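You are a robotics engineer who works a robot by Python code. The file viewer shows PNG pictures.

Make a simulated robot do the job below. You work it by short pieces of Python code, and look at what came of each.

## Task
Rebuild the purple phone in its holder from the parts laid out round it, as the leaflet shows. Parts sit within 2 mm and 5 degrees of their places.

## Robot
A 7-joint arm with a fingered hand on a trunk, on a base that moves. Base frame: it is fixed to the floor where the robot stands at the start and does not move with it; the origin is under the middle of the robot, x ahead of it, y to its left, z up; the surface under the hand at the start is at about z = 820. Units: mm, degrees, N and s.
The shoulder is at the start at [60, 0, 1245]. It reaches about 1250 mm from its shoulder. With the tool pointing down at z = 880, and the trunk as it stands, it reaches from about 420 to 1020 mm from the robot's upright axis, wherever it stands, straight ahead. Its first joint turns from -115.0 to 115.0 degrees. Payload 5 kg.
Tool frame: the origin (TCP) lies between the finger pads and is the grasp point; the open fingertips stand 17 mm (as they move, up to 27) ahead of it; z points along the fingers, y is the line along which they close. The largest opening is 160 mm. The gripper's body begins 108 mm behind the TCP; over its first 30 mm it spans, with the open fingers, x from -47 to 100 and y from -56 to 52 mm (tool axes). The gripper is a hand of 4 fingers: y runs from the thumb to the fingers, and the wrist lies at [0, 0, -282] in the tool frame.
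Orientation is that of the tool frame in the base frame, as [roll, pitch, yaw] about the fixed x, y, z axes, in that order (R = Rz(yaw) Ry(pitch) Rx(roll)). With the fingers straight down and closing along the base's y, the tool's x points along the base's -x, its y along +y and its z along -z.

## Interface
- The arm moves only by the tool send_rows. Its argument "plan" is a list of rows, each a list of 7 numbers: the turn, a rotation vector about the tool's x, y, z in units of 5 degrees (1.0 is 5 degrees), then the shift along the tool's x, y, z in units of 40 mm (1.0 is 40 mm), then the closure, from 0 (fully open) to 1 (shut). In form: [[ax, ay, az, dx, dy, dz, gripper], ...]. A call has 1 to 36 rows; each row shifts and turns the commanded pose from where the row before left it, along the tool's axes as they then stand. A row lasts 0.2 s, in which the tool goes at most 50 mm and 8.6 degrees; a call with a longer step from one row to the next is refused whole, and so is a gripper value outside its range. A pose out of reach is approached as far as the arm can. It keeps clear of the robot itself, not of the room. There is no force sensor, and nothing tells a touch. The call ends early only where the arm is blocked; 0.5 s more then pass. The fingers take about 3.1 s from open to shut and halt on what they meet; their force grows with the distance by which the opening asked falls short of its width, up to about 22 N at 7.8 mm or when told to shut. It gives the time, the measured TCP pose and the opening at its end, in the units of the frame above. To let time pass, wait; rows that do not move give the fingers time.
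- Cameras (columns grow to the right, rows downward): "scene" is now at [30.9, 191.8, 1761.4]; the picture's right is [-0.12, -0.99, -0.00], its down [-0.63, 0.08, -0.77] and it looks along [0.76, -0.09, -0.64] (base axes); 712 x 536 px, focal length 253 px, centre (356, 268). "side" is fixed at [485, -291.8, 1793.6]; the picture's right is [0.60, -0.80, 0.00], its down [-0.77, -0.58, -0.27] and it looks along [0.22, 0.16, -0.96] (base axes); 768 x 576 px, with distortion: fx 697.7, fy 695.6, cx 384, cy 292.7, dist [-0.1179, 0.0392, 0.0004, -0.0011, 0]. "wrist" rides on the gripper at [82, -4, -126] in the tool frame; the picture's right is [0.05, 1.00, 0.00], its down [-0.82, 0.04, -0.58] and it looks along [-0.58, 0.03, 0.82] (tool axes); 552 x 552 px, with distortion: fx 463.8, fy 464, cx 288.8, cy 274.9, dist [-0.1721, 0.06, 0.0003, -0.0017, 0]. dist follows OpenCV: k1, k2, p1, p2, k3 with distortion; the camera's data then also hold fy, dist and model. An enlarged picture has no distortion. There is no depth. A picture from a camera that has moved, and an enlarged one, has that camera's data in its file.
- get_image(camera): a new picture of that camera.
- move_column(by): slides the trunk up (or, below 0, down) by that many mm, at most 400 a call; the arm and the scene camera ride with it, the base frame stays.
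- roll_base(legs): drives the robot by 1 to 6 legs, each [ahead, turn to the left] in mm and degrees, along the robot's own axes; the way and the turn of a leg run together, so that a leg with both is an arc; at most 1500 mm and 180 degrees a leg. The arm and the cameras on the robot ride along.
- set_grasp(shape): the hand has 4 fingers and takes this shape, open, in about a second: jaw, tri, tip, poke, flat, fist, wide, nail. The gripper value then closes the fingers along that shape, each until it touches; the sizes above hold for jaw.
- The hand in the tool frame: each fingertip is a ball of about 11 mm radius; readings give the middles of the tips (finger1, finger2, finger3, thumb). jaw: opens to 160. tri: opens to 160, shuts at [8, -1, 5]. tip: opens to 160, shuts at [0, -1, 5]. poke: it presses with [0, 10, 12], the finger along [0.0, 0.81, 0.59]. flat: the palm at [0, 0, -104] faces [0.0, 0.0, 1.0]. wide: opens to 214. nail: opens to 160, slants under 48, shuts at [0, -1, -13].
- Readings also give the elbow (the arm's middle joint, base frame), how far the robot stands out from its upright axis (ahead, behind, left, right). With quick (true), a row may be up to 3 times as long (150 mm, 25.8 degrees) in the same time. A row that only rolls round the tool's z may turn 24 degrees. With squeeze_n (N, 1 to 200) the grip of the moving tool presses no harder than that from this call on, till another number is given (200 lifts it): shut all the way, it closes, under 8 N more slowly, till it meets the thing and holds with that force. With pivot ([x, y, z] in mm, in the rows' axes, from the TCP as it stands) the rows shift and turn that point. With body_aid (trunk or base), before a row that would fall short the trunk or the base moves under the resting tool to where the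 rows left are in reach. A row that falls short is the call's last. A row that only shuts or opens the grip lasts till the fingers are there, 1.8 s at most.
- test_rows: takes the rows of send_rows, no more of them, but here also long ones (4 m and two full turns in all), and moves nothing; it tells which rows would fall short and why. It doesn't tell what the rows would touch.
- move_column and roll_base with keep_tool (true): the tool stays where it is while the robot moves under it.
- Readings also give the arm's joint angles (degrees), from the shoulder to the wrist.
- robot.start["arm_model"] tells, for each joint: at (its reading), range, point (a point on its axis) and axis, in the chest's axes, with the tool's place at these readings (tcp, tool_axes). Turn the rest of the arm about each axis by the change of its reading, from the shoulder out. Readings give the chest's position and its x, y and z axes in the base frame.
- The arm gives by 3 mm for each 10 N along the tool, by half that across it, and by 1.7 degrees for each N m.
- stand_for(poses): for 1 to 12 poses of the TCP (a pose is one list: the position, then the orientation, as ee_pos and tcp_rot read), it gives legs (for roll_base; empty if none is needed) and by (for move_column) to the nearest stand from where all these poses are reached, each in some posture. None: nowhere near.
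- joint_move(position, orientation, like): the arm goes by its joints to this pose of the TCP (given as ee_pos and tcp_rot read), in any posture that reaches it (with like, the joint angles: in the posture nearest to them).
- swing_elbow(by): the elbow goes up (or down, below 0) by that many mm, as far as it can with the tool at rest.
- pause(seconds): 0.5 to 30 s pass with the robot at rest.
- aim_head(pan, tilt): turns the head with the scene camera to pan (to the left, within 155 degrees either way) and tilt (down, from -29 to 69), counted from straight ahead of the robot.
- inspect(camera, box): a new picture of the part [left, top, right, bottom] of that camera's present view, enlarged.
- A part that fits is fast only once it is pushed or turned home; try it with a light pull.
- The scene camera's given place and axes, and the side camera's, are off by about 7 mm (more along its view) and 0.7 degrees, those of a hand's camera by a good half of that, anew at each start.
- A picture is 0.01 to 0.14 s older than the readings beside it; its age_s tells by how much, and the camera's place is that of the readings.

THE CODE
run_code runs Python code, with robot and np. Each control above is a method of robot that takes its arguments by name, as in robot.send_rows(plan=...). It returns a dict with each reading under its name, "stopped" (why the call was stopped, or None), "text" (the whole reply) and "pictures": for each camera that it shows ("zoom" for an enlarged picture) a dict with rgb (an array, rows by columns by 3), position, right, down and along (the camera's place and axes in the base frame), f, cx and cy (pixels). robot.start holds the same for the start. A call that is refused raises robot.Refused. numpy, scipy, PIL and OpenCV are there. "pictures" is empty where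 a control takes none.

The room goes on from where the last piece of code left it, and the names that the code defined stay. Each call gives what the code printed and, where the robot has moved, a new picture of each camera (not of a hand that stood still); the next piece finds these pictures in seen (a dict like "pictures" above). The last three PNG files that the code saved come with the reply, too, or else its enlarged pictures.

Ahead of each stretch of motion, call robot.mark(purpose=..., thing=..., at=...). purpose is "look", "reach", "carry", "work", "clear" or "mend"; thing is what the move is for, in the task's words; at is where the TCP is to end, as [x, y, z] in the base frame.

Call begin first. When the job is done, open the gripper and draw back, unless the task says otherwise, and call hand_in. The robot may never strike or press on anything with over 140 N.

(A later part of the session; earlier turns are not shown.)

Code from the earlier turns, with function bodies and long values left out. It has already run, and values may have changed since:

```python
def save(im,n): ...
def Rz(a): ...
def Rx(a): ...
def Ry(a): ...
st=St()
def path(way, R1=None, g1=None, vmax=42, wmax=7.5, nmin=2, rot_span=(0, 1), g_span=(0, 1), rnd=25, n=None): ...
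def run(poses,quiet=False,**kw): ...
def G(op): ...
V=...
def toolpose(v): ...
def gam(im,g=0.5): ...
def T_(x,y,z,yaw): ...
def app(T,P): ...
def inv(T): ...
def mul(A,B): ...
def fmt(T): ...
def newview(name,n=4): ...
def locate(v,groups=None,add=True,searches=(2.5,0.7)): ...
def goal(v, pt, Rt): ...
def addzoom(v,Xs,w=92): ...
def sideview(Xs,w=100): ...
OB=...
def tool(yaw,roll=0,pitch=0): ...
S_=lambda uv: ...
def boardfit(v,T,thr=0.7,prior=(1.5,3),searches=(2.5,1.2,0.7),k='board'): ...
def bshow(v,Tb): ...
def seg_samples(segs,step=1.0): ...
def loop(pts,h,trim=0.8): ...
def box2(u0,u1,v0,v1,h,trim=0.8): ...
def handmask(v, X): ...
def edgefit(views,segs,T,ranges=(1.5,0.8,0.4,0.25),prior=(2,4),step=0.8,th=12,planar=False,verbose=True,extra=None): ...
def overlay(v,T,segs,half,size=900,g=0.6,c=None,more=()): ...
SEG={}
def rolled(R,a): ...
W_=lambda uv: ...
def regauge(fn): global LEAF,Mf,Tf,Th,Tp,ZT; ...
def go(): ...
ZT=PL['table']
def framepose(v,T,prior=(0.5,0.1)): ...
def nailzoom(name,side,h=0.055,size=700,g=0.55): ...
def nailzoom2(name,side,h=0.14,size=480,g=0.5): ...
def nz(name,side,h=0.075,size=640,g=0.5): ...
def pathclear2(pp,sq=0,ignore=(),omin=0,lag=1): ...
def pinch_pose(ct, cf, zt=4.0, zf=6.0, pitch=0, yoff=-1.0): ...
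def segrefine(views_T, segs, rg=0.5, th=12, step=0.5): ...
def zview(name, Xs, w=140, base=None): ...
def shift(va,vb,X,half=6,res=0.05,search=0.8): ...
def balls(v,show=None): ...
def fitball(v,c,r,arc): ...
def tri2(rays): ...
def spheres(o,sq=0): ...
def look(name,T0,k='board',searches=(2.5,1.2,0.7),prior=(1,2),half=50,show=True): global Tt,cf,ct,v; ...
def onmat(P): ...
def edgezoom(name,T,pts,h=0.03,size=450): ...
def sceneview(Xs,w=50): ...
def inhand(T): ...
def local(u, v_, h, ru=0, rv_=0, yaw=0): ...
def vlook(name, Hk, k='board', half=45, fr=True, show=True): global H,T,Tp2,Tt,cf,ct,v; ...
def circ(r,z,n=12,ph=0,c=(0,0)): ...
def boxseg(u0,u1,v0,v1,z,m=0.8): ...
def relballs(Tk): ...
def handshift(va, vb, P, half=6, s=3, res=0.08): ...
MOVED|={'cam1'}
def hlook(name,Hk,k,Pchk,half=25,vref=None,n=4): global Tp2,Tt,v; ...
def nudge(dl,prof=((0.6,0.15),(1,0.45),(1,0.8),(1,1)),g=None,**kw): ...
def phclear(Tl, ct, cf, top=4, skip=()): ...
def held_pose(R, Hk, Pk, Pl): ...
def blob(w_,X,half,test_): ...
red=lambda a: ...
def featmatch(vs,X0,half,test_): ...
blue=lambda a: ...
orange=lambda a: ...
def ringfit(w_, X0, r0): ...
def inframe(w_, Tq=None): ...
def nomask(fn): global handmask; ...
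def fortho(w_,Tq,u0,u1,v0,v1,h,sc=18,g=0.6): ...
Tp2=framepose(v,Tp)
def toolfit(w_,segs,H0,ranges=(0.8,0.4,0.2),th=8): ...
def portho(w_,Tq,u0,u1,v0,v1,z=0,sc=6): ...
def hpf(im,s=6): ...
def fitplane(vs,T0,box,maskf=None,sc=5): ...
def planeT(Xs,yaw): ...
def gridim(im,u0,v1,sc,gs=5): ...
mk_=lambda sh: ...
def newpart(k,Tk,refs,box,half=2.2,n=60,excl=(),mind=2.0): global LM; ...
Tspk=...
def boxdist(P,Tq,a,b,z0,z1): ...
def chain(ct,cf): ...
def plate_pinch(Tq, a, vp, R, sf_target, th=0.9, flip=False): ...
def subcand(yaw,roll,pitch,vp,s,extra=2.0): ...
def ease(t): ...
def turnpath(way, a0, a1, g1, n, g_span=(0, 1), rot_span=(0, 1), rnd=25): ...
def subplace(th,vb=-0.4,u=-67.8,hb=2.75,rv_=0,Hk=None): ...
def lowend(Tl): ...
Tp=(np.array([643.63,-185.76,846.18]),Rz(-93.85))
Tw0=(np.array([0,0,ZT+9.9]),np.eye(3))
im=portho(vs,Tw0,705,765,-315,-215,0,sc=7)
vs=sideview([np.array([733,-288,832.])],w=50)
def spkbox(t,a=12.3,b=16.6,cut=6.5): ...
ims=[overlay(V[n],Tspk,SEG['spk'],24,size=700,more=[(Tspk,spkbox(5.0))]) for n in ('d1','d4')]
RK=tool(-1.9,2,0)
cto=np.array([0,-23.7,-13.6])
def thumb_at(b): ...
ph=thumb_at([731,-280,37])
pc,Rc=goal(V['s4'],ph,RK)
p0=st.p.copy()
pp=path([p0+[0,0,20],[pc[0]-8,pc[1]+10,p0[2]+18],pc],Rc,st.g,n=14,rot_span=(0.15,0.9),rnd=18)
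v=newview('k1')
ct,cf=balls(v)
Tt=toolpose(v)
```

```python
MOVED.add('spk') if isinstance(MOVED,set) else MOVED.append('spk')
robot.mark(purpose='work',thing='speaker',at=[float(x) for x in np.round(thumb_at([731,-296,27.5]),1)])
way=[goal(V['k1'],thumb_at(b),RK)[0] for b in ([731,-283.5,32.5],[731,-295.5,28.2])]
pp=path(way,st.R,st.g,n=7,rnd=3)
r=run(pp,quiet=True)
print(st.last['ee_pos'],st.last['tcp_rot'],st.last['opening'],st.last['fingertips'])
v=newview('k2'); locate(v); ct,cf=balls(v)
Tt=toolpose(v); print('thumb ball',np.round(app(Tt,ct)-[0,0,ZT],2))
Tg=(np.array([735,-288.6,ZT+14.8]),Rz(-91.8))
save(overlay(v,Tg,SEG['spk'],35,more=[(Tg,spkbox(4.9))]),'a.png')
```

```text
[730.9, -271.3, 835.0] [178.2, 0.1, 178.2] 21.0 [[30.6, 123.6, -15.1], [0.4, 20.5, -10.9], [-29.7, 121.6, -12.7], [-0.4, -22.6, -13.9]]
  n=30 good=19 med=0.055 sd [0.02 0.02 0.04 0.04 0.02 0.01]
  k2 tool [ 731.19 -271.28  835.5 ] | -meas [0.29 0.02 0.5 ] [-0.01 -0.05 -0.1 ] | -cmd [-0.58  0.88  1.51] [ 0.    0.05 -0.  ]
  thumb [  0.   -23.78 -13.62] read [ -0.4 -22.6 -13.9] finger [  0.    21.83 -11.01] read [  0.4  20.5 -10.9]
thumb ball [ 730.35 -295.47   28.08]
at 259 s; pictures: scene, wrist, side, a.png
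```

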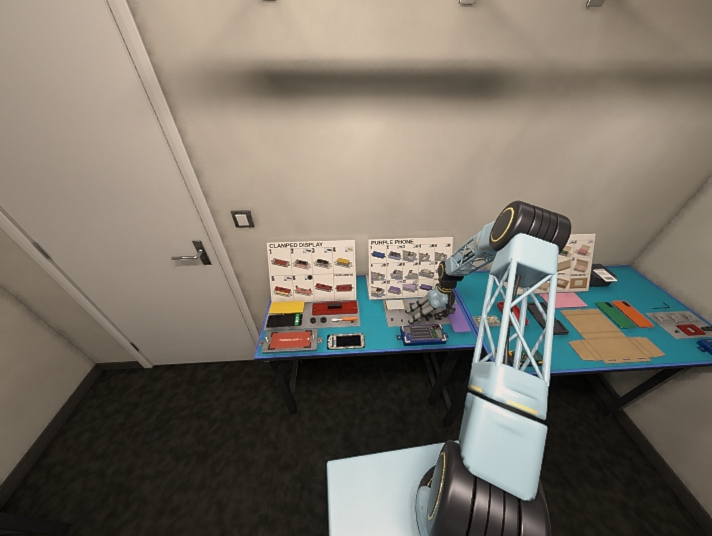

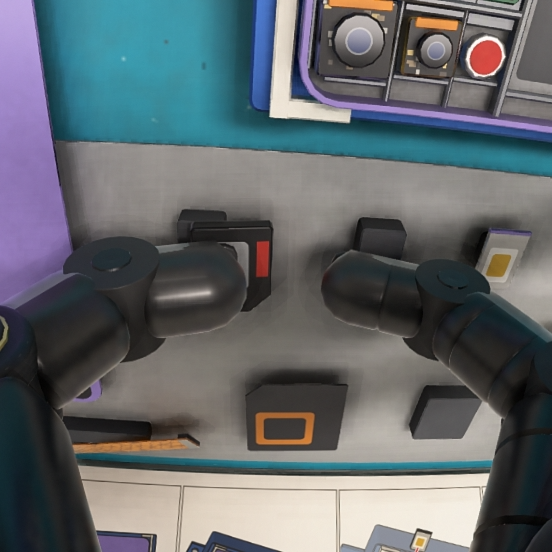

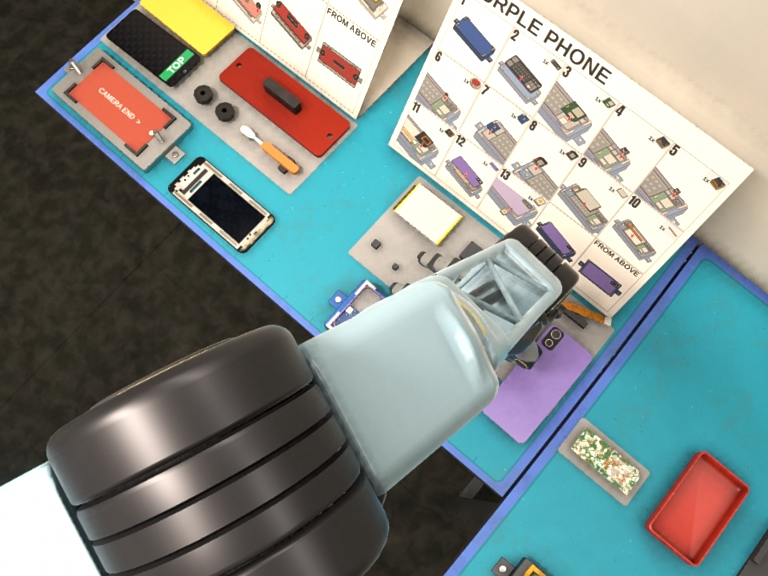

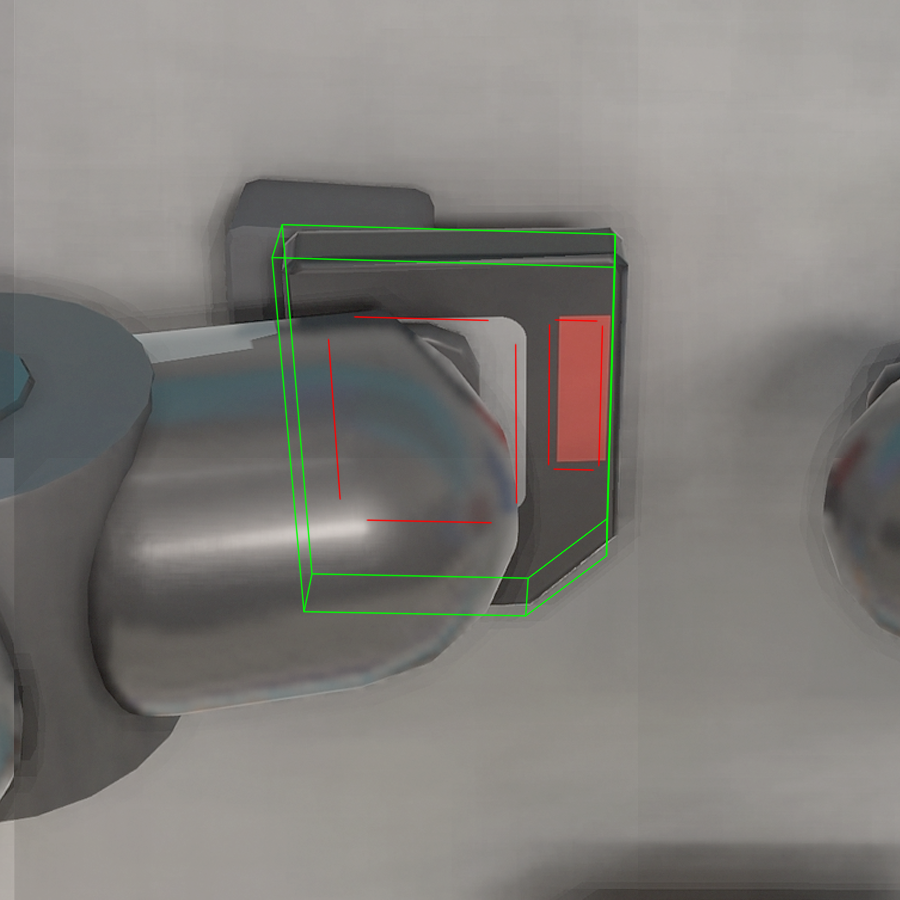

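```python
p0=st.p.copy()
pp=[(p0+d,st.R,st.g) for d in (np.array([0,-0.2,-0.8]),np.array([0,-0.6,-1.3]),np.array([-0.6,-2.2,-1.3]),np.array([-1.4,-4.5,-1.3]),np.array([-2.1,-6.6,-1.3]),np.array([-2.4,-7.4,-1.3]))]
r=run(pp,quiet=True)
print(st.last['ee_pos'],st.last['tcp_rot'],st.last['opening'],st.last['fingertips'])
v=newview('k3'); locate(v); ct,cf=balls(v)
Tt=toolpose(v); print('thumb ball',np.round(app(Tt,ct)-[0,0,ZT],2))
Tg=(np.array([732.5,-295,ZT+14.8]),Rz(-91.8))
save(overlay(v,Tg,SEG['spk'],35,more=[(Tg,spkbox(4.9))]),'a.png')
```

```text
[729.4, -278.0, 834.5] [178.3, 0.1, 178.1] 21.2 [[30.6, 123.6, -15.1], [0.4, 20.5, -10.9], [-29.7, 121.6, -12.7], [-0.4, -22.6, -13.9]]
  n=34 good=27 med=0.061 sd [0.02 0.02 0.04 0.03 0.02 0.01]
  k3 tool [ 728.67 -278.03  834.5 ] | -meas [-0.73 -0.03  0.  ] [-0.05 -0.03  0.01] | -cmd [-0.7   1.54  1.81] [-0.13  0.07  0.01]
  thumb [  0.   -23.45 -13.85] read [ -0.4 -22.6 -13.9] finger [  0.    21.79 -10.84] read [  0.4  20.5 -10.9]
thumb ball [ 727.85 -301.86   27.38]
at 260 s; pictures: scene, wrist, side, a.png
```

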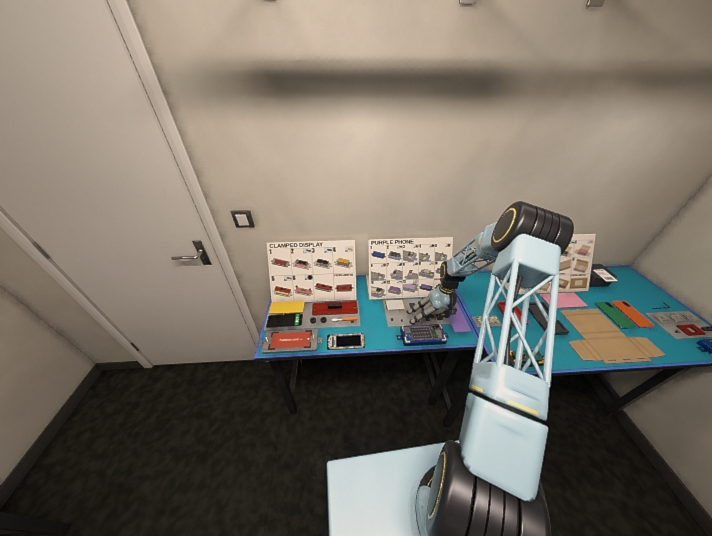

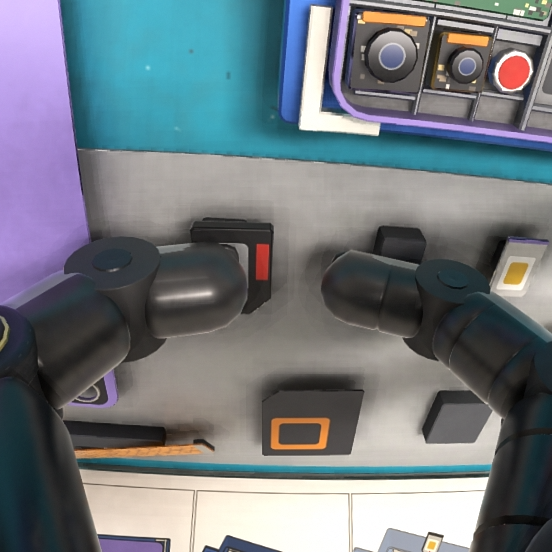

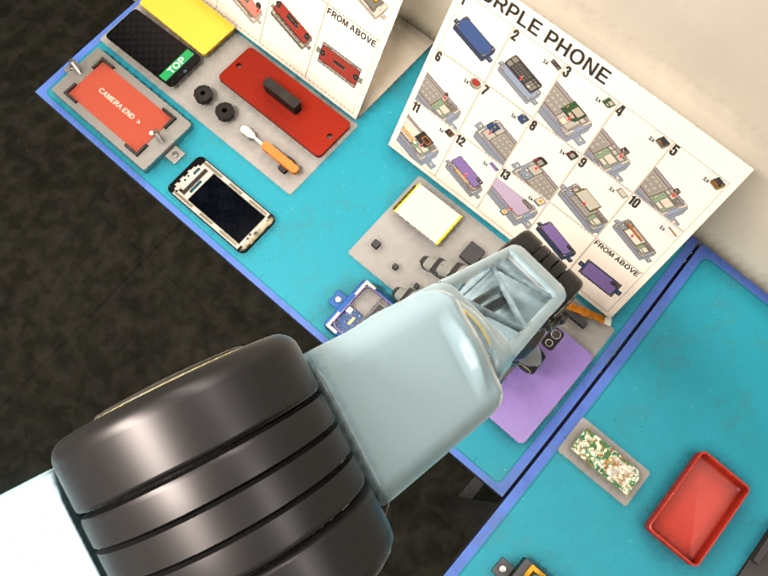

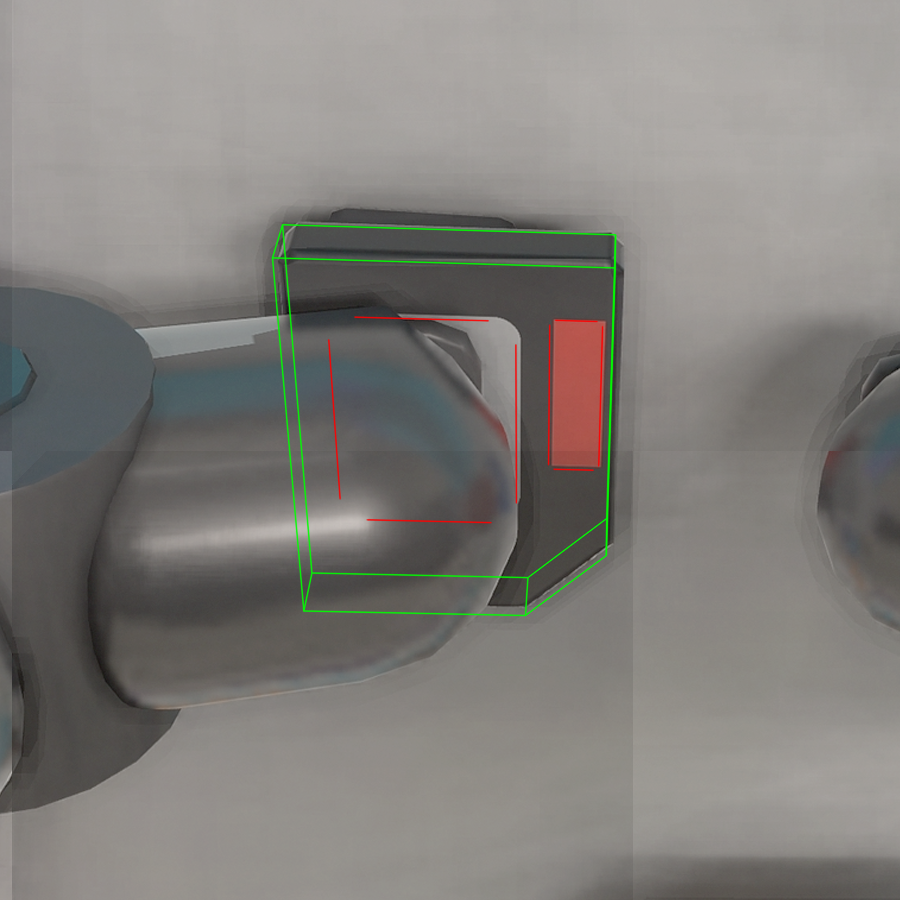

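```python
Tk=(np.array([732.3,-294.7,ZT+14.7]),Rz(-91.5))
RK2=tool(-1.5,1.5,0)
pK=Tk[0]+[0,0.9,-3.4]
robot.mark(purpose='reach',thing='speaker',at=[float(x) for x in np.round(pK,1)])
pc,Rc=goal(V['k2'],pK+[0,0,6.5],RK2)
p0=st.p.copy()
pp=path([p0+[0,-1,5],pc],Rc,st.g,n=5,rnd=3)
r=run(pp,quiet=True)
print(st.last['ee_pos'],st.last['tcp_rot'],st.last['opening'],st.last['fingertips'])
v=newview('k4'); locate(v); ct,cf=balls(v); addzoom(v,[Tk[0]])
Tk=edgefit([v],SEG['spk'],Tk,ranges=(1.0,0.5,0.25),prior=(1,1)); print(Tk)
```

```text
[733.3, -294.9, 838.7] [178.2, 0.2, 178.6] 21.4 [[30.6, 123.6, -15.1], [0.4, 20.5, -10.9], [-29.7, 121.6, -12.7], [0.4, -24.4, -14.0]]
  n=27 good=21 med=0.071 sd [0.02 0.02 0.04 0.02 0.02 0.01]
  k4 tool [ 733.66 -294.38  838.07] | -meas [ 0.36  0.52 -0.63] [-0.02  0.14 -0.03] | -cmd [0.78 0.3  1.48] [ 0.28 -0.02  0.07]
  thumb [  0.   -23.91 -13.95] read [  0.4 -24.4 -14. ] finger [  0.    21.8  -10.84] read [  0.4  20.5 -10.9]
  edgefit n [98] inl [92] sd [0.15 0.02 0.23 0.62 0.27 0.21]
(array([ 732.14078207, -295.36788875,  834.53959773]), array([[-0.03287885,  0.99907136,  0.02784596],
       [-0.99945666, -0.03280144, -0.00323207],
       [-0.00231569, -0.0279371 ,  0.999607  ]]))
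at 261 s; pictures: scene, wrist, side, 2460_zoom.png, 2461_zoom.png, 2462_zoom.png
```

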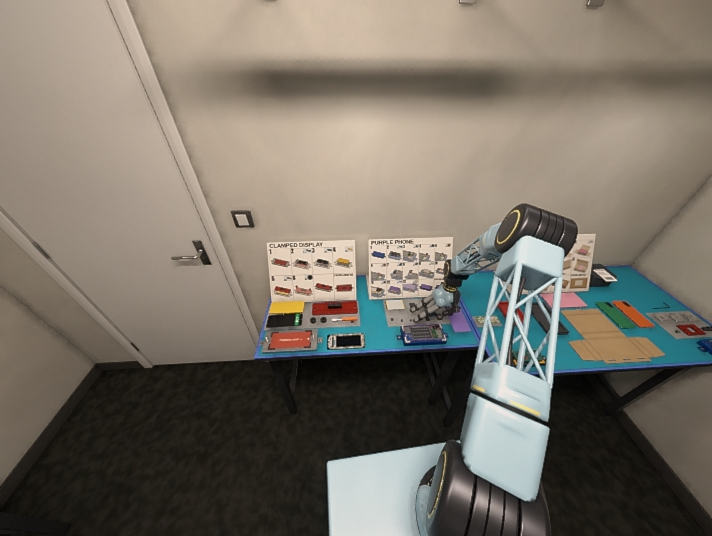

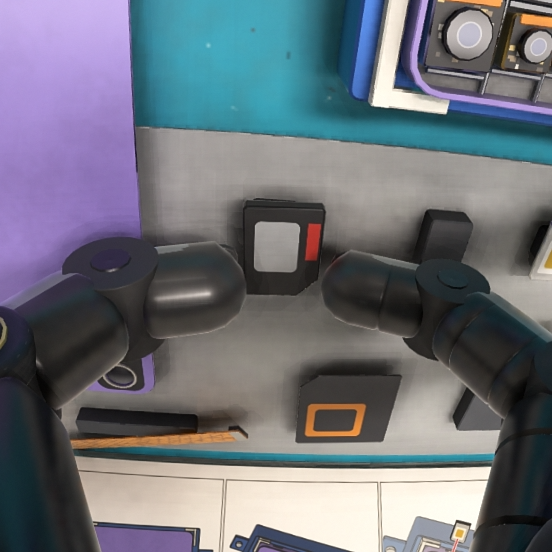

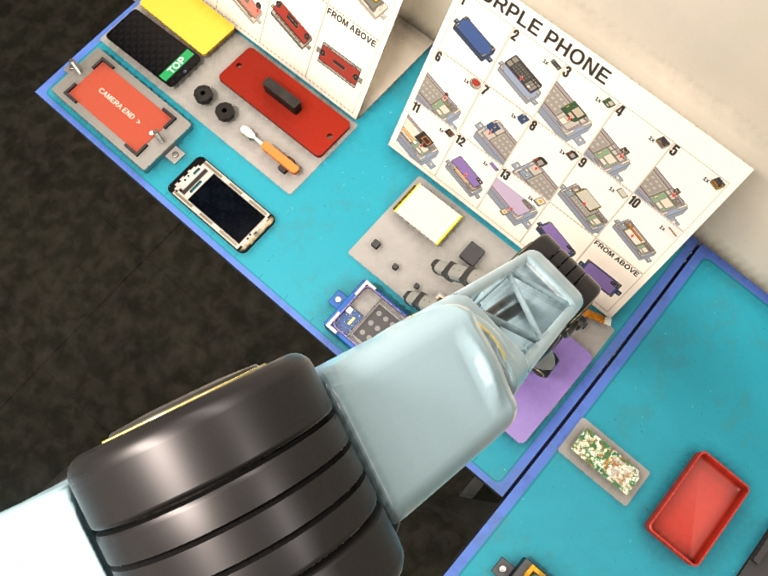

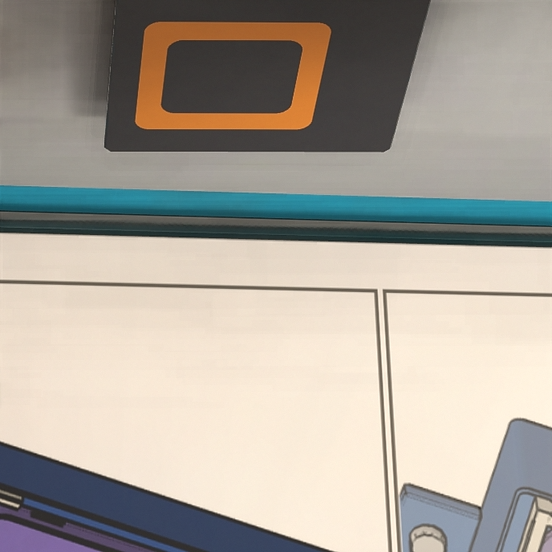

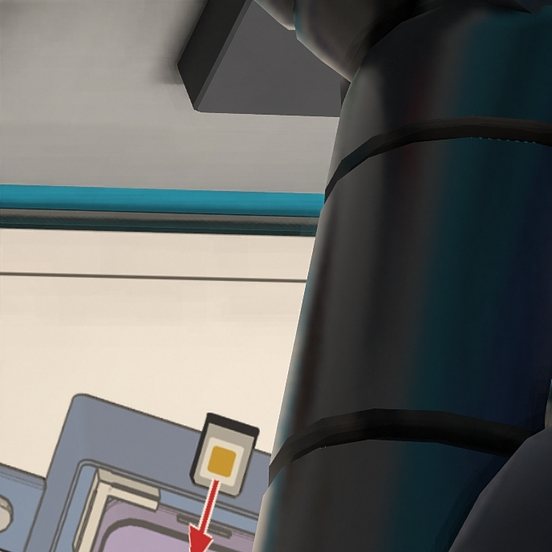

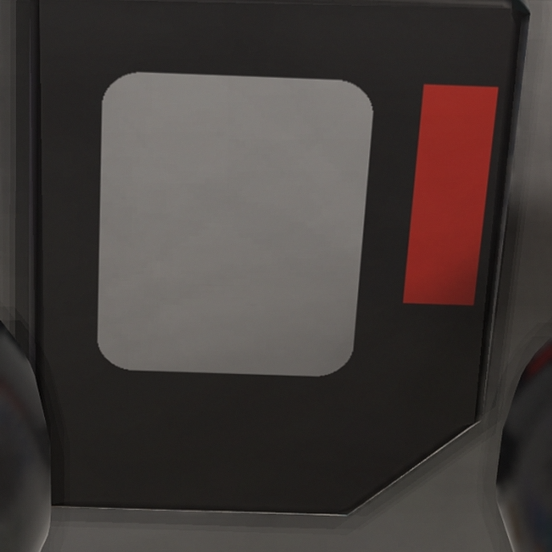

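```python
Tk=edgefit([V['k4']],SEG['spk'],(np.array([732.2,-295.3,ZT+14.5]),Rz(-91.8)),ranges=(0.8,0.4,0.25),planar=True); print(fmt(Tk))
im=portho(V['k4'],Tk,-17,17,-22,22,0,sc=22); save(gridim(gam(im,0.5),-17,22,22,2),'a.png')
Tt=toolpose(V['k4']); print('balls in part',np.round(app(inv(Tk),app(Tt,ct)),2),np.round(app(inv(Tk),app(Tt,cf)),2))
```

```text
edgefit n [83] inl [81] sd [0.03 0.02 2.   4.   4.   0.18]
[ 732.2  -295.37  834.79] rpy [  0.     0.   -91.92]
balls in part [23.29  1.62 16.48] [-22.49   1.23  14.78]
at 261 s; pictures: a.png
```

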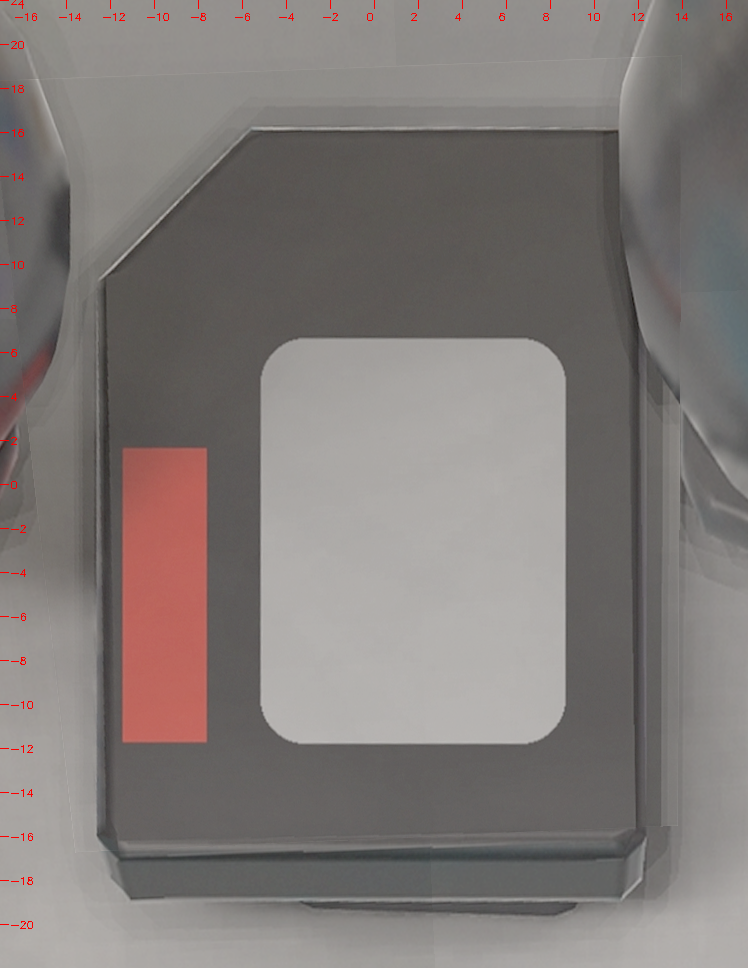

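```python
p0=st.p.copy(); d=np.array([-1.8,0.05,-6.6])
pp=[(p0+d*np.array([a,a,b]),st.R,st.g) for a,b in ((0.6,0.2),(1,0.55),(1,0.87),(1,1))]
r=run(pp,quiet=True)
print(st.last['ee_pos'],st.last['tcp_rot'],st.last['opening'],st.last['fingertips'])
v=newview('k5'); locate(v); ct,cf=balls(v); addzoom(v,[Tk[0]])
Tk5=edgefit([v],SEG['spk'],Tk,ranges=(0.8,0.4,0.25),planar=True); print(fmt(Tk5))
Tt=toolpose(v); print('balls in part',np.round(app(inv(Tk5),app(Tt,ct)),2),np.round(app(inv(Tk5),app(Tt,cf)),2))
save(overlay(v,Tk5,SEG['spk'],30),'a.png')
```

```text
[730.1, -294.7, 829.4] [178.2, 0.2, 178.6] 21.4 [[30.6, 123.6, -15.1], [0.4, 20.5, -10.9], [-29.7, 121.6, -12.7], [0.4, -24.4, -14.0]]
  n=29 good=21 med=0.061 sd [0.02 0.01 0.05 0.02 0.03 0.01]
  k5 tool [ 730.01 -293.94  830.95] | -meas [-0.09  0.76  1.55] [-0.08  0.15 -0.04] | -cmd [-1.07  0.69  0.97] [ 0.22 -0.01  0.06]
  thumb [  0.   -23.88 -14.01] read [  0.4 -24.4 -14. ] finger [  0.    21.75 -10.89] read [  0.4  20.5 -10.9]
  edgefit n [77] inl [73] sd [0.03 0.02 2.   4.   4.   0.18]
[ 732.23 -295.36  834.79] rpy [  0.     0.   -91.91]
balls in part [22.95 -2.08  9.45] [-22.76  -2.45   7.7 ]
at 263 s; pictures: scene, wrist, side, a.png
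```

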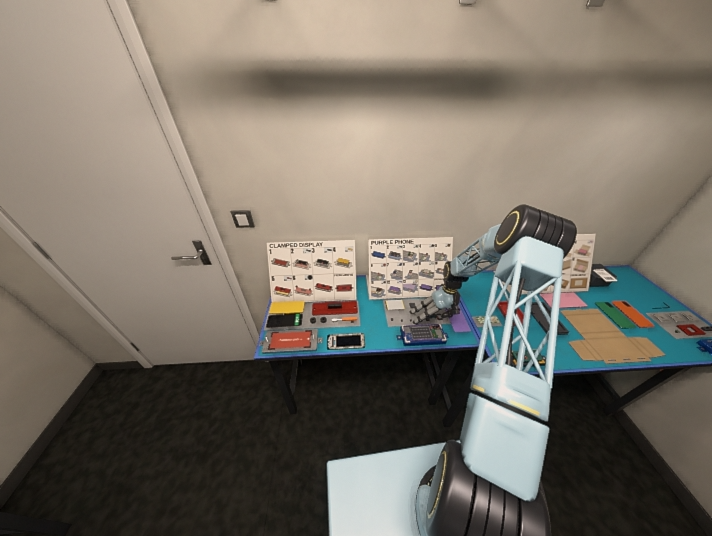

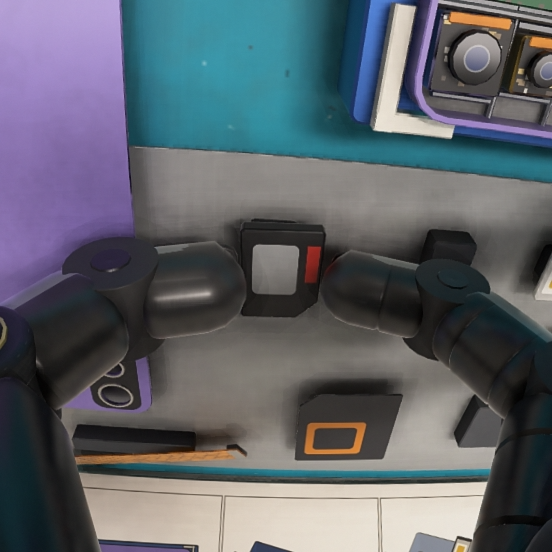

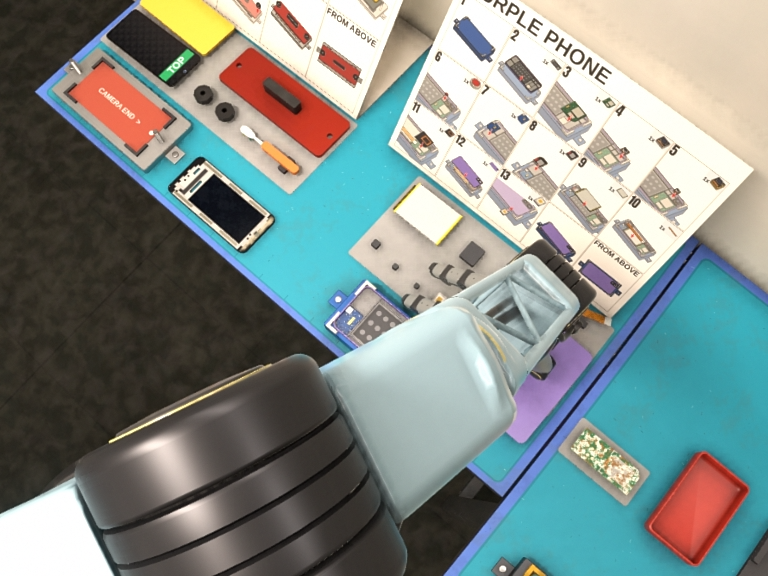

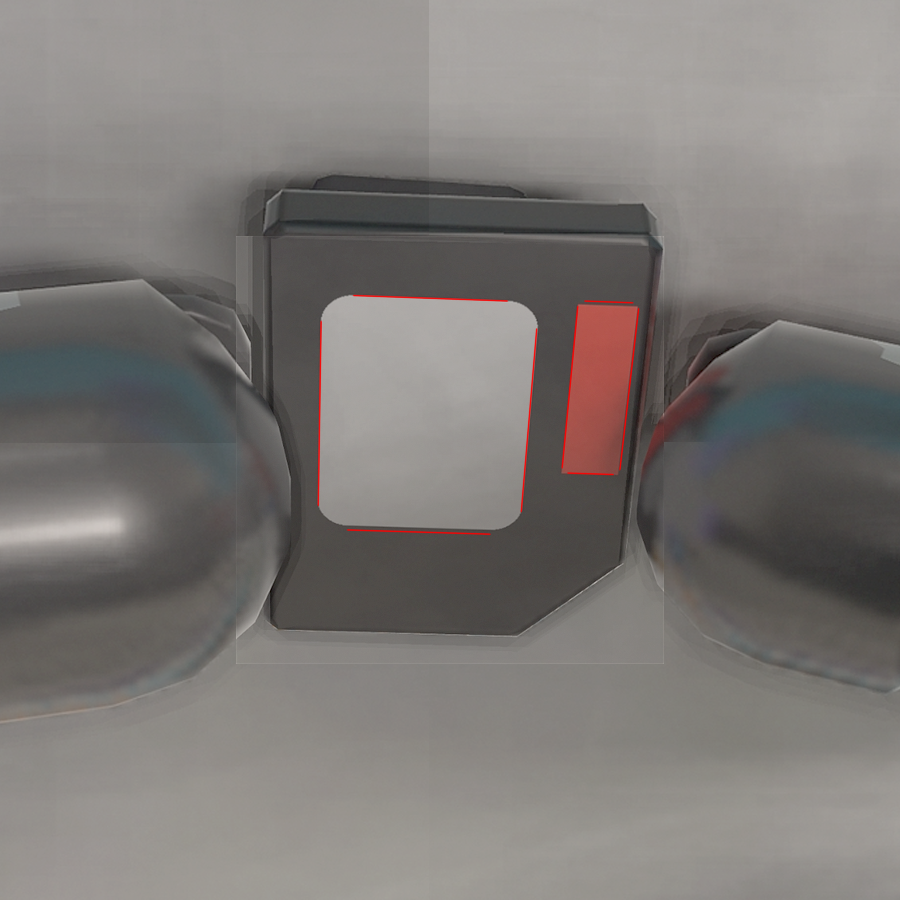

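```python
def rb(u0,u1,v0,v1,z,m): return [(np.array([u0+m,v0,z]),np.array([u1-m,v0,z])),(np.array([u1,v0+m,z]),np.array([u1,v1-m,z])),(np.array([u1-m,v1,z]),np.array([u0+m,v1,z])),(np.array([u0,v1-m,z]),np.array([u0,v0+m,z]))]
SEG['spk']=rb(-5.15,8.73,-11.78,6.68,0,2)+rb(-11.45,-7.6,-11.7,1.68,0,0.4)
Tk5=edgefit([V['k5']],SEG['spk'],Tk,ranges=(0.8,0.4,0.25),planar=True); print(fmt(Tk5))
q=st.p+np.array([0.6,-0.2,0.5])
r=run([(q,st.R,st.g),(q,st.R,G(12.3)),(q,st.R,G(12.3)),(q,st.R,G(12.3))],quiet=True,squeeze_n=4)
print(st.last['ee_pos'],st.last['tcp_rot'],st.last['opening'],st.last['fingertips'])
v=newview('k6'); locate(v); ct,cf=balls(v); addzoom(v,[Tk[0]])
Tk6=edgefit([v],SEG['spk'],Tk5,ranges=(1.2,0.6,0.25),planar=True); print(fmt(Tk6))
print(fmt(edgefit([v],SEG['spk'],Tk6,ranges=(0.4,0.25),prior=(1,3))))
Tt=toolpose(v); print('balls in part',np.round(app(inv(Tk6),app(Tt,ct)),2),np.round(app(inv(Tk6),app(Tt,cf)),2))
save(overlay(v,Tk6,SEG['spk'],30),'a.png')
```

```text
edgefit n [91] inl [91] sd [0.02 0.02 2.   4.   4.   0.15]
[ 732.19 -295.36  834.79] rpy [  0.     0.   -91.92]
[731.0, -295.0, 831.4] [178.2, 0.1, 178.5] 16.4 [[30.2, 113.3, -4.6], [-0.4, 17.5, -11.6], [-30.3, 111.7, -3.8], [0.0, -21.7, -14.2]]
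  n=29 good=18 med=0.071 sd [0.02 0.01 0.05 0.02 0.03 0.01]
  k6 tool [ 731.23 -294.29  831.87] | -meas [0.23 0.71 0.47] [-0.08 -0.01  0.07] | -cmd [-0.45  0.54  1.38] [ 0.22 -0.07  0.07]
  thumb [  0.   -22.46 -13.25] read [  0.  -21.7 -14.2] finger [  0.    18.76 -11.27] read [ -0.4  17.5 -11.6]
  edgefit n [77] inl [75] sd [0.03 0.02 2.   4.   4.   0.2 ]
[ 732.12 -295.7   834.79] rpy [  0.     0.   -91.43]
  edgefit n [78] inl [78] sd [0.15 0.02 0.22 0.58 0.27 0.22]
[ 732.18 -295.7   834.72] rpy [  0.02   1.16 -91.27]
balls in part [21.47 -0.95  9.65] [-19.8   -0.95   8.9 ]
at 264 s; pictures: scene, wrist, side, a.png
```

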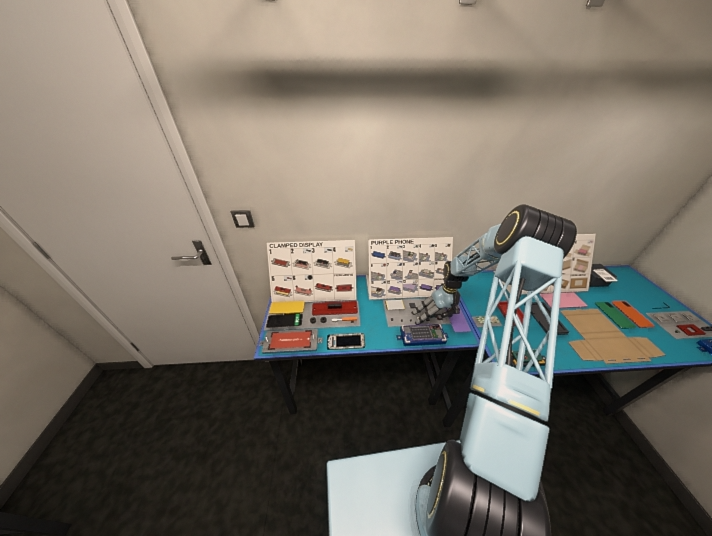

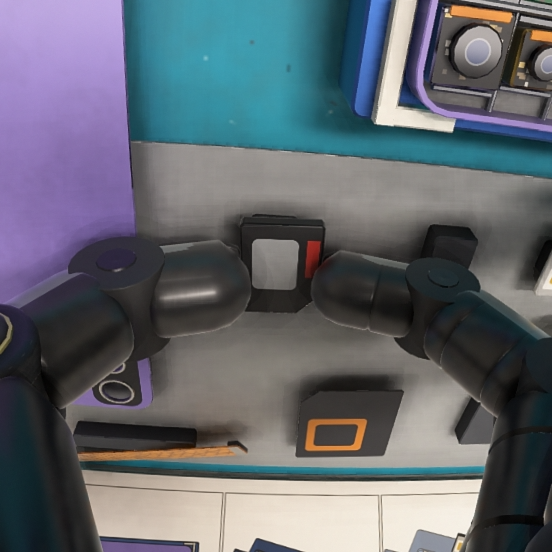

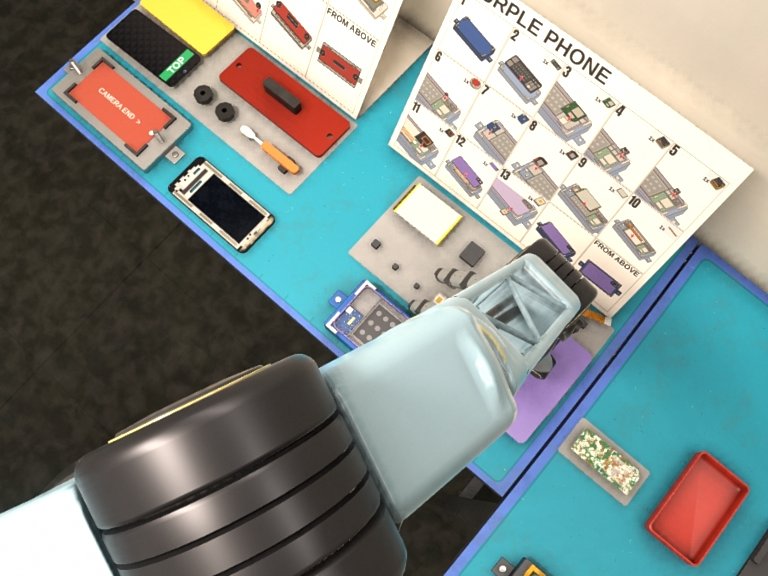

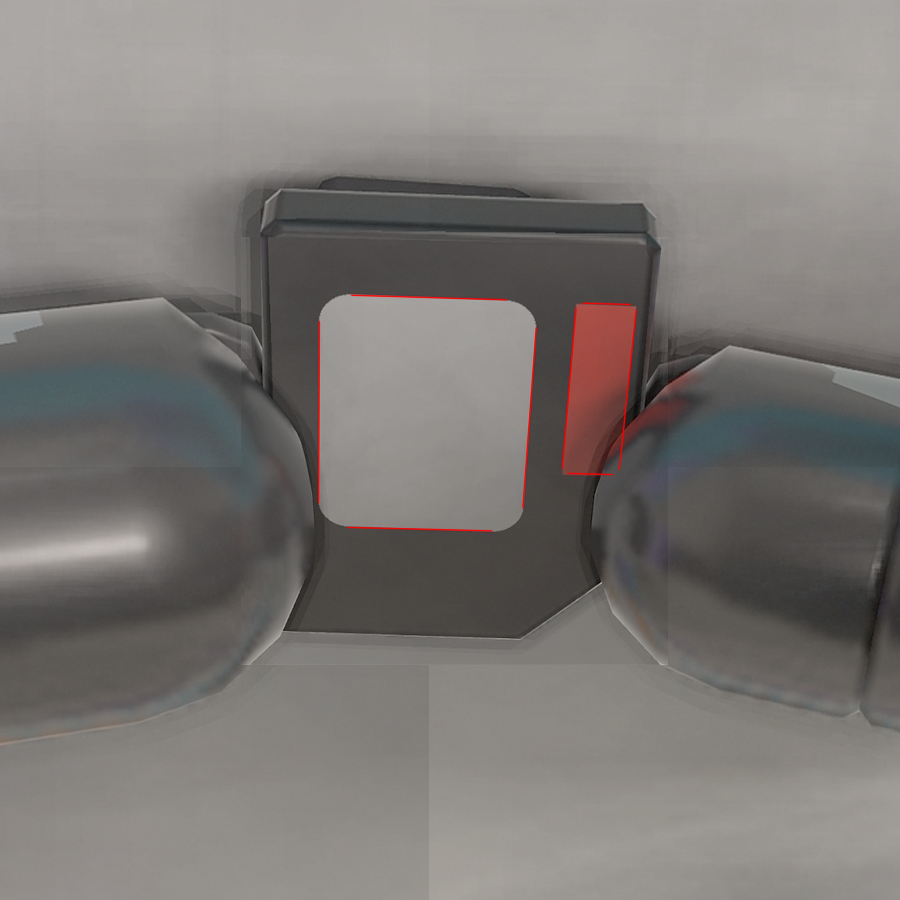

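```python
Tk6=edgefit([V['k6']],SEG['spk'],Tk6,ranges=(0.4,0.25),prior=(0.3,1.5))
Hk=mul(inv(toolpose(V['k6'])),Tk6); print(fmt(Hk))
robot.mark(purpose='carry',thing='speaker',at=[667.0,-119.0,854.5])
pp=path([st.p+[0,0,8]],st.R,st.g,n=4)
r=run(pp,quiet=True)
print(st.last['ee_pos'],st.last['tcp_rot'],st.last['opening'],st.last['fingertips'])
v=newview('k7'); locate(v); ct,cf=balls(v); Tt=toolpose(v); Tg=mul(Tt,Hk); addzoom(v,[Tg[0]])
Tk7=edgefit([v],SEG['spk'],Tg,ranges=(1.2,0.6,0.25),prior=(1,3)); Hk7=mul(inv(Tt),Tk7); print(fmt(Hk7))
save(overlay(v,Tk7,SEG['spk'],30),'a.png')
```

```text
edgefit n [78] inl [78] sd [0.12 0.02 0.17 0.55 0.26 0.21]
[-0.97 -1.29 -2.93] rpy [179.88   0.69 -90.13]
[730.3, -294.2, 840.0] [178.3, 0.1, 178.5] 16.4 [[29.9, 104.6, -0.9], [-0.4, 17.5, -11.6], [-29.5, 108.0, -1.3], [0.1, -22.0, -13.3]]
  n=32 good=20 med=0.106 sd [0.02 0.02 0.04 0.02 0.02 0.01]
  k7 tool [ 730.62 -293.33  840.04] | -meas [0.32 0.87 0.04] [0.02 0.04 0.06] | -cmd [-1.06  1.5   1.55] [ 0.22 -0.02  0.06]
  thumb [  0.   -22.47 -13.16] read [  0.1 -22.  -13.3] finger [  0.    18.75 -11.31] read [ -0.4  17.5 -11.6]
  edgefit n [78] inl [78] sd [0.15 0.02 0.22 0.58 0.27 0.22]
[-1.   -1.32 -2.87] rpy [179.88   0.39 -90.16]
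at 265 s; pictures: scene, wrist, side, a.png
```

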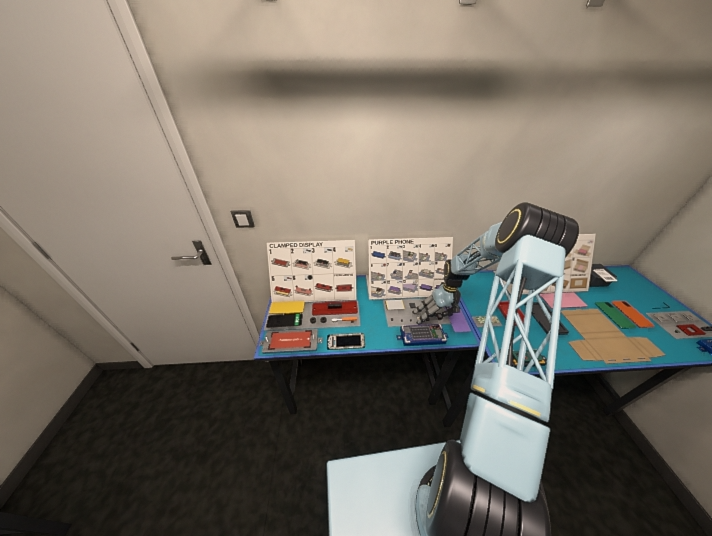

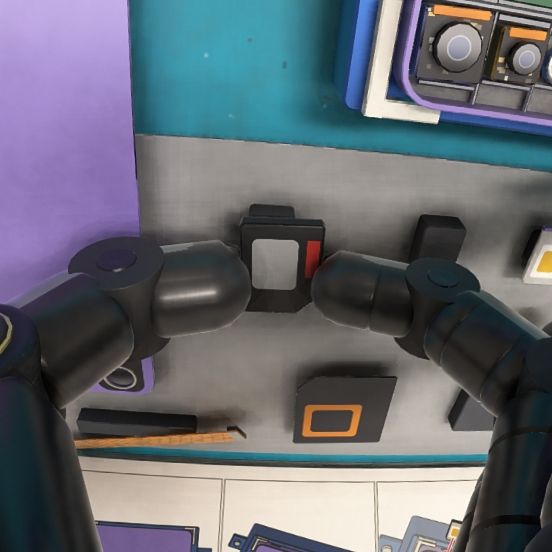

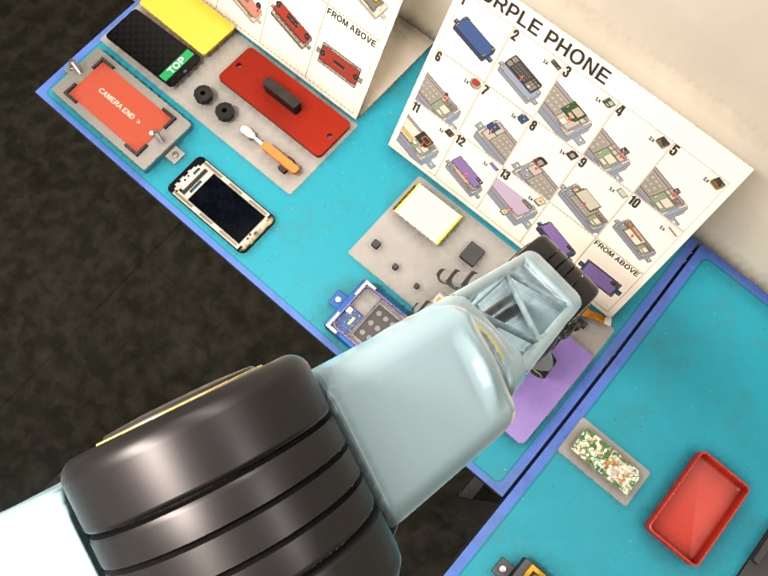

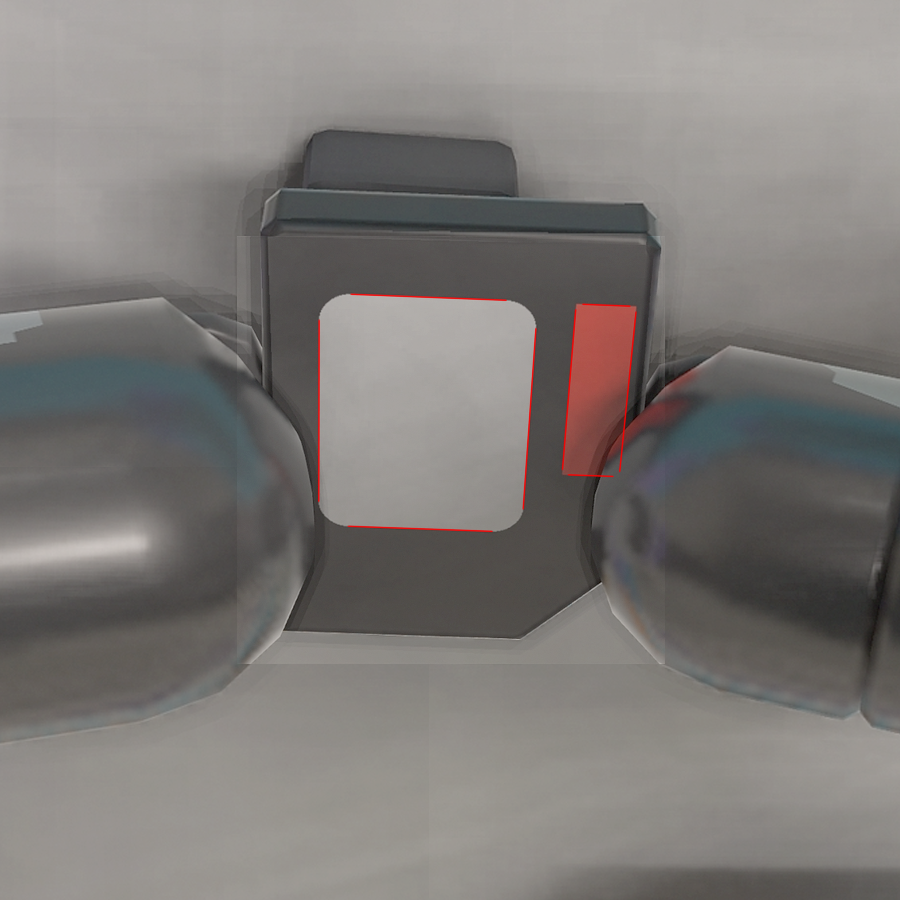

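```python
Hk=(0.5*(Hk[0]+Hk7[0]),Hk7[1]); ctk,cfk=np.array([0,-22.47,-13.2]),np.array([0,18.75,-11.2])
def spkplace(h,th=6,u=-67.7,v_=19.3,rv_=0):
    Tl=(np.array([u,v_,h]),Ry(rv_)@Rx(th)); return Tl,mul(Tl,inv(Hk))
def spkcorn(Tl): return np.round([app(Tl,[a,b,-4.7]) for a,b in((-12.45,-16.6),(12.3,-16.6),(12.3,16.7),(-12.45,9.5))],2).tolist()
for h in (10,10.5,11):
    Tl,Ttl=spkplace(h,v_=19.0); print(h,phclear(Ttl,ctk,cfk),spkcorn(Tl))
Tl,Ttl=spkplace(17.5,v_=19.0); Tw=mul(Tp,Ttl); pc,Rc=goal(V['s5'],Tw[0],Tw[1]); print(np.round(pc,1))
p0=st.p.copy()
pp=path([p0+[0,0,36],[pc[0]+6,pc[1]-14,p0[2]+38],pc],Rc,st.g,n=16,rot_span=(0.15,0.9),rnd=15)
pathclear2(pp,sq=4,ignore=('spk',))
print([np.round(q[0],0).tolist() for q in pp])
```

```text
10 [(-0.33, 'f', 'rim-u'), (1.86, 't', 'xrib2'), (4.39, 't', 'floor'), (6.06, 'f', 'floor')] [[-80.15, 2.98, 3.59], [-55.4, 2.98, 3.59], [-55.4, 36.1, 7.07], [-80.15, 28.94, 6.32]]
10.5 [(0.09, 'f', 'rim-u'), (2.3, 't', 'xrib2'), (4.89, 't', 'floor'), (6.52, 'f', 'floor')] [[-80.15, 2.98, 4.09], [-55.4, 2.98, 4.09], [-55.4, 36.1, 7.57], [-80.15, 28.94, 6.82]]
11 [(0.52, 'f', 'rim-u'), (2.74, 't', 'xrib2'), (5.39, 't', 'floor'), (6.98, 'f', 'floor')] [[-80.15, 2.98, 4.59], [-55.4, 2.98, 4.59], [-55.4, 36.1, 8.07], [-80.15, 28.94, 7.32]]
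[ 666.8 -118.2  859.5]
path min [((4.7, 'ttip', 'frame'), 15), ((6.6, 'ttip', 'frame'), 14), ((6.9, 'spare', 'holder'), 0), ((7.3, 'spare', 'brk'), 1)] rows 16
[[732.0, -295.0, 841.0], [732.0, -295.0, 848.0], [732.0, -295.0, 859.0], [730.0, -290.0, 872.0], [724.0, -274.0, 875.0], [718.0, -257.0, 875.0], [711.0, -237.0, 875.0], [704.0, -218.0, 875.0], [697.0, -198.0, 876.0], [690.0, -179.0, 876.0], [683.0, -161.0, 876.0], [677.0, -145.0, 876.0], [673.0, -132.0, 874.0], [669.0, -124.0, 867.0], [667.0, -120.0, 861.0], [667.0, -118.0, 859.0]]
at 265 s; pictures: none, as the robot has not moved
```

```python
r=run(pp,quiet=True)
print(st.last['ee_pos'],st.last['tcp_rot'],st.last['opening'],st.last['fingertips'])
def klook(name,Hk,seg='spk',half=32,prior=(0.4,1.5)):
    global Tp2,Tt
    v=newview(name); locate(v,add=False); Tt=toolpose(v); Tg=mul(Tt,Hk); addzoom(v,[Tg[0]])
    Tq=edgefit([v],SEG[seg],Tg,ranges=(0.8,0.4,0.25),prior=prior); print('H',fmt(mul(inv(Tt),Tq)))
    Tp2=framepose(v,Tp); print('frame',fmt(Tp2))
    a=mul(inv(Tp2),Tg); b=mul(inv(Tp),Tg); print('in frame (seen)',fmt(a),'(stored)',fmt(b))
    return v,Tg,a,b
v,Tg,a,b=klook('k8',Hk); print(spkcorn(a),spkcorn(b))
PK=[(np.array([-55.2,2.2,6.2]),np.array([-55.2,36.4,6.2])),(np.array([-80.45,2.2,5.0]),np.array([-55.2,2.2,5.0])),(np.array([-80.45,-30,9.2]),np.array([-80.45,30,9.2])),(np.array([-72,36.47,9.2]),np.array([-40,36.47,9.2]))]
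save(overlay(v,Tg,SEG['spk'],32,more=[(Tp,PK)]),'a.png')
```

```text
[665.5, -117.8, 860.1] [179.5, 6.1, 175.9] 16.4 [[29.9, 104.6, -0.9], [-0.4, 17.5, -11.6], [-29.5, 108.0, -1.3], [0.1, -22.0, -13.3]]
  n=24 good=11 med=0.173 sd [0.03 0.03 0.08 0.02 0.02 0.01]
  k8 tool [ 665.93 -118.19  860.35] | -meas [ 0.43 -0.39  0.25] [-0.02 -0.01 -0.01] | -cmd [-0.85  0.06  0.88] [0.13 0.34 0.08]
  edgefit n [77] inl [77] sd [0.15 0.02 0.17 0.53 0.26 0.25]
H [-1.02 -1.3  -2.88] rpy [179.87   0.31 -90.17]
too few 0
frame [ 643.63 -185.76  846.18] rpy [  0.     0.   -93.85]
in frame (seen) [-67.59  18.38  17.15] rpy [ 6.    0.07 -0.09] (stored) [-67.59  18.38  17.15] rpy [ 6.    0.07 -0.09]
[[-80.07, 2.38, 10.76], [-55.32, 2.34, 10.72], [-55.26, 35.46, 14.2], [-80.02, 28.33, 13.48]] [[-80.07, 2.38, 10.76], [-55.32, 2.34, 10.72], [-55.26, 35.46, 14.2], [-80.02, 28.33, 13.48]]
at 269 s; pictures: scene, wrist, side, a.png
```

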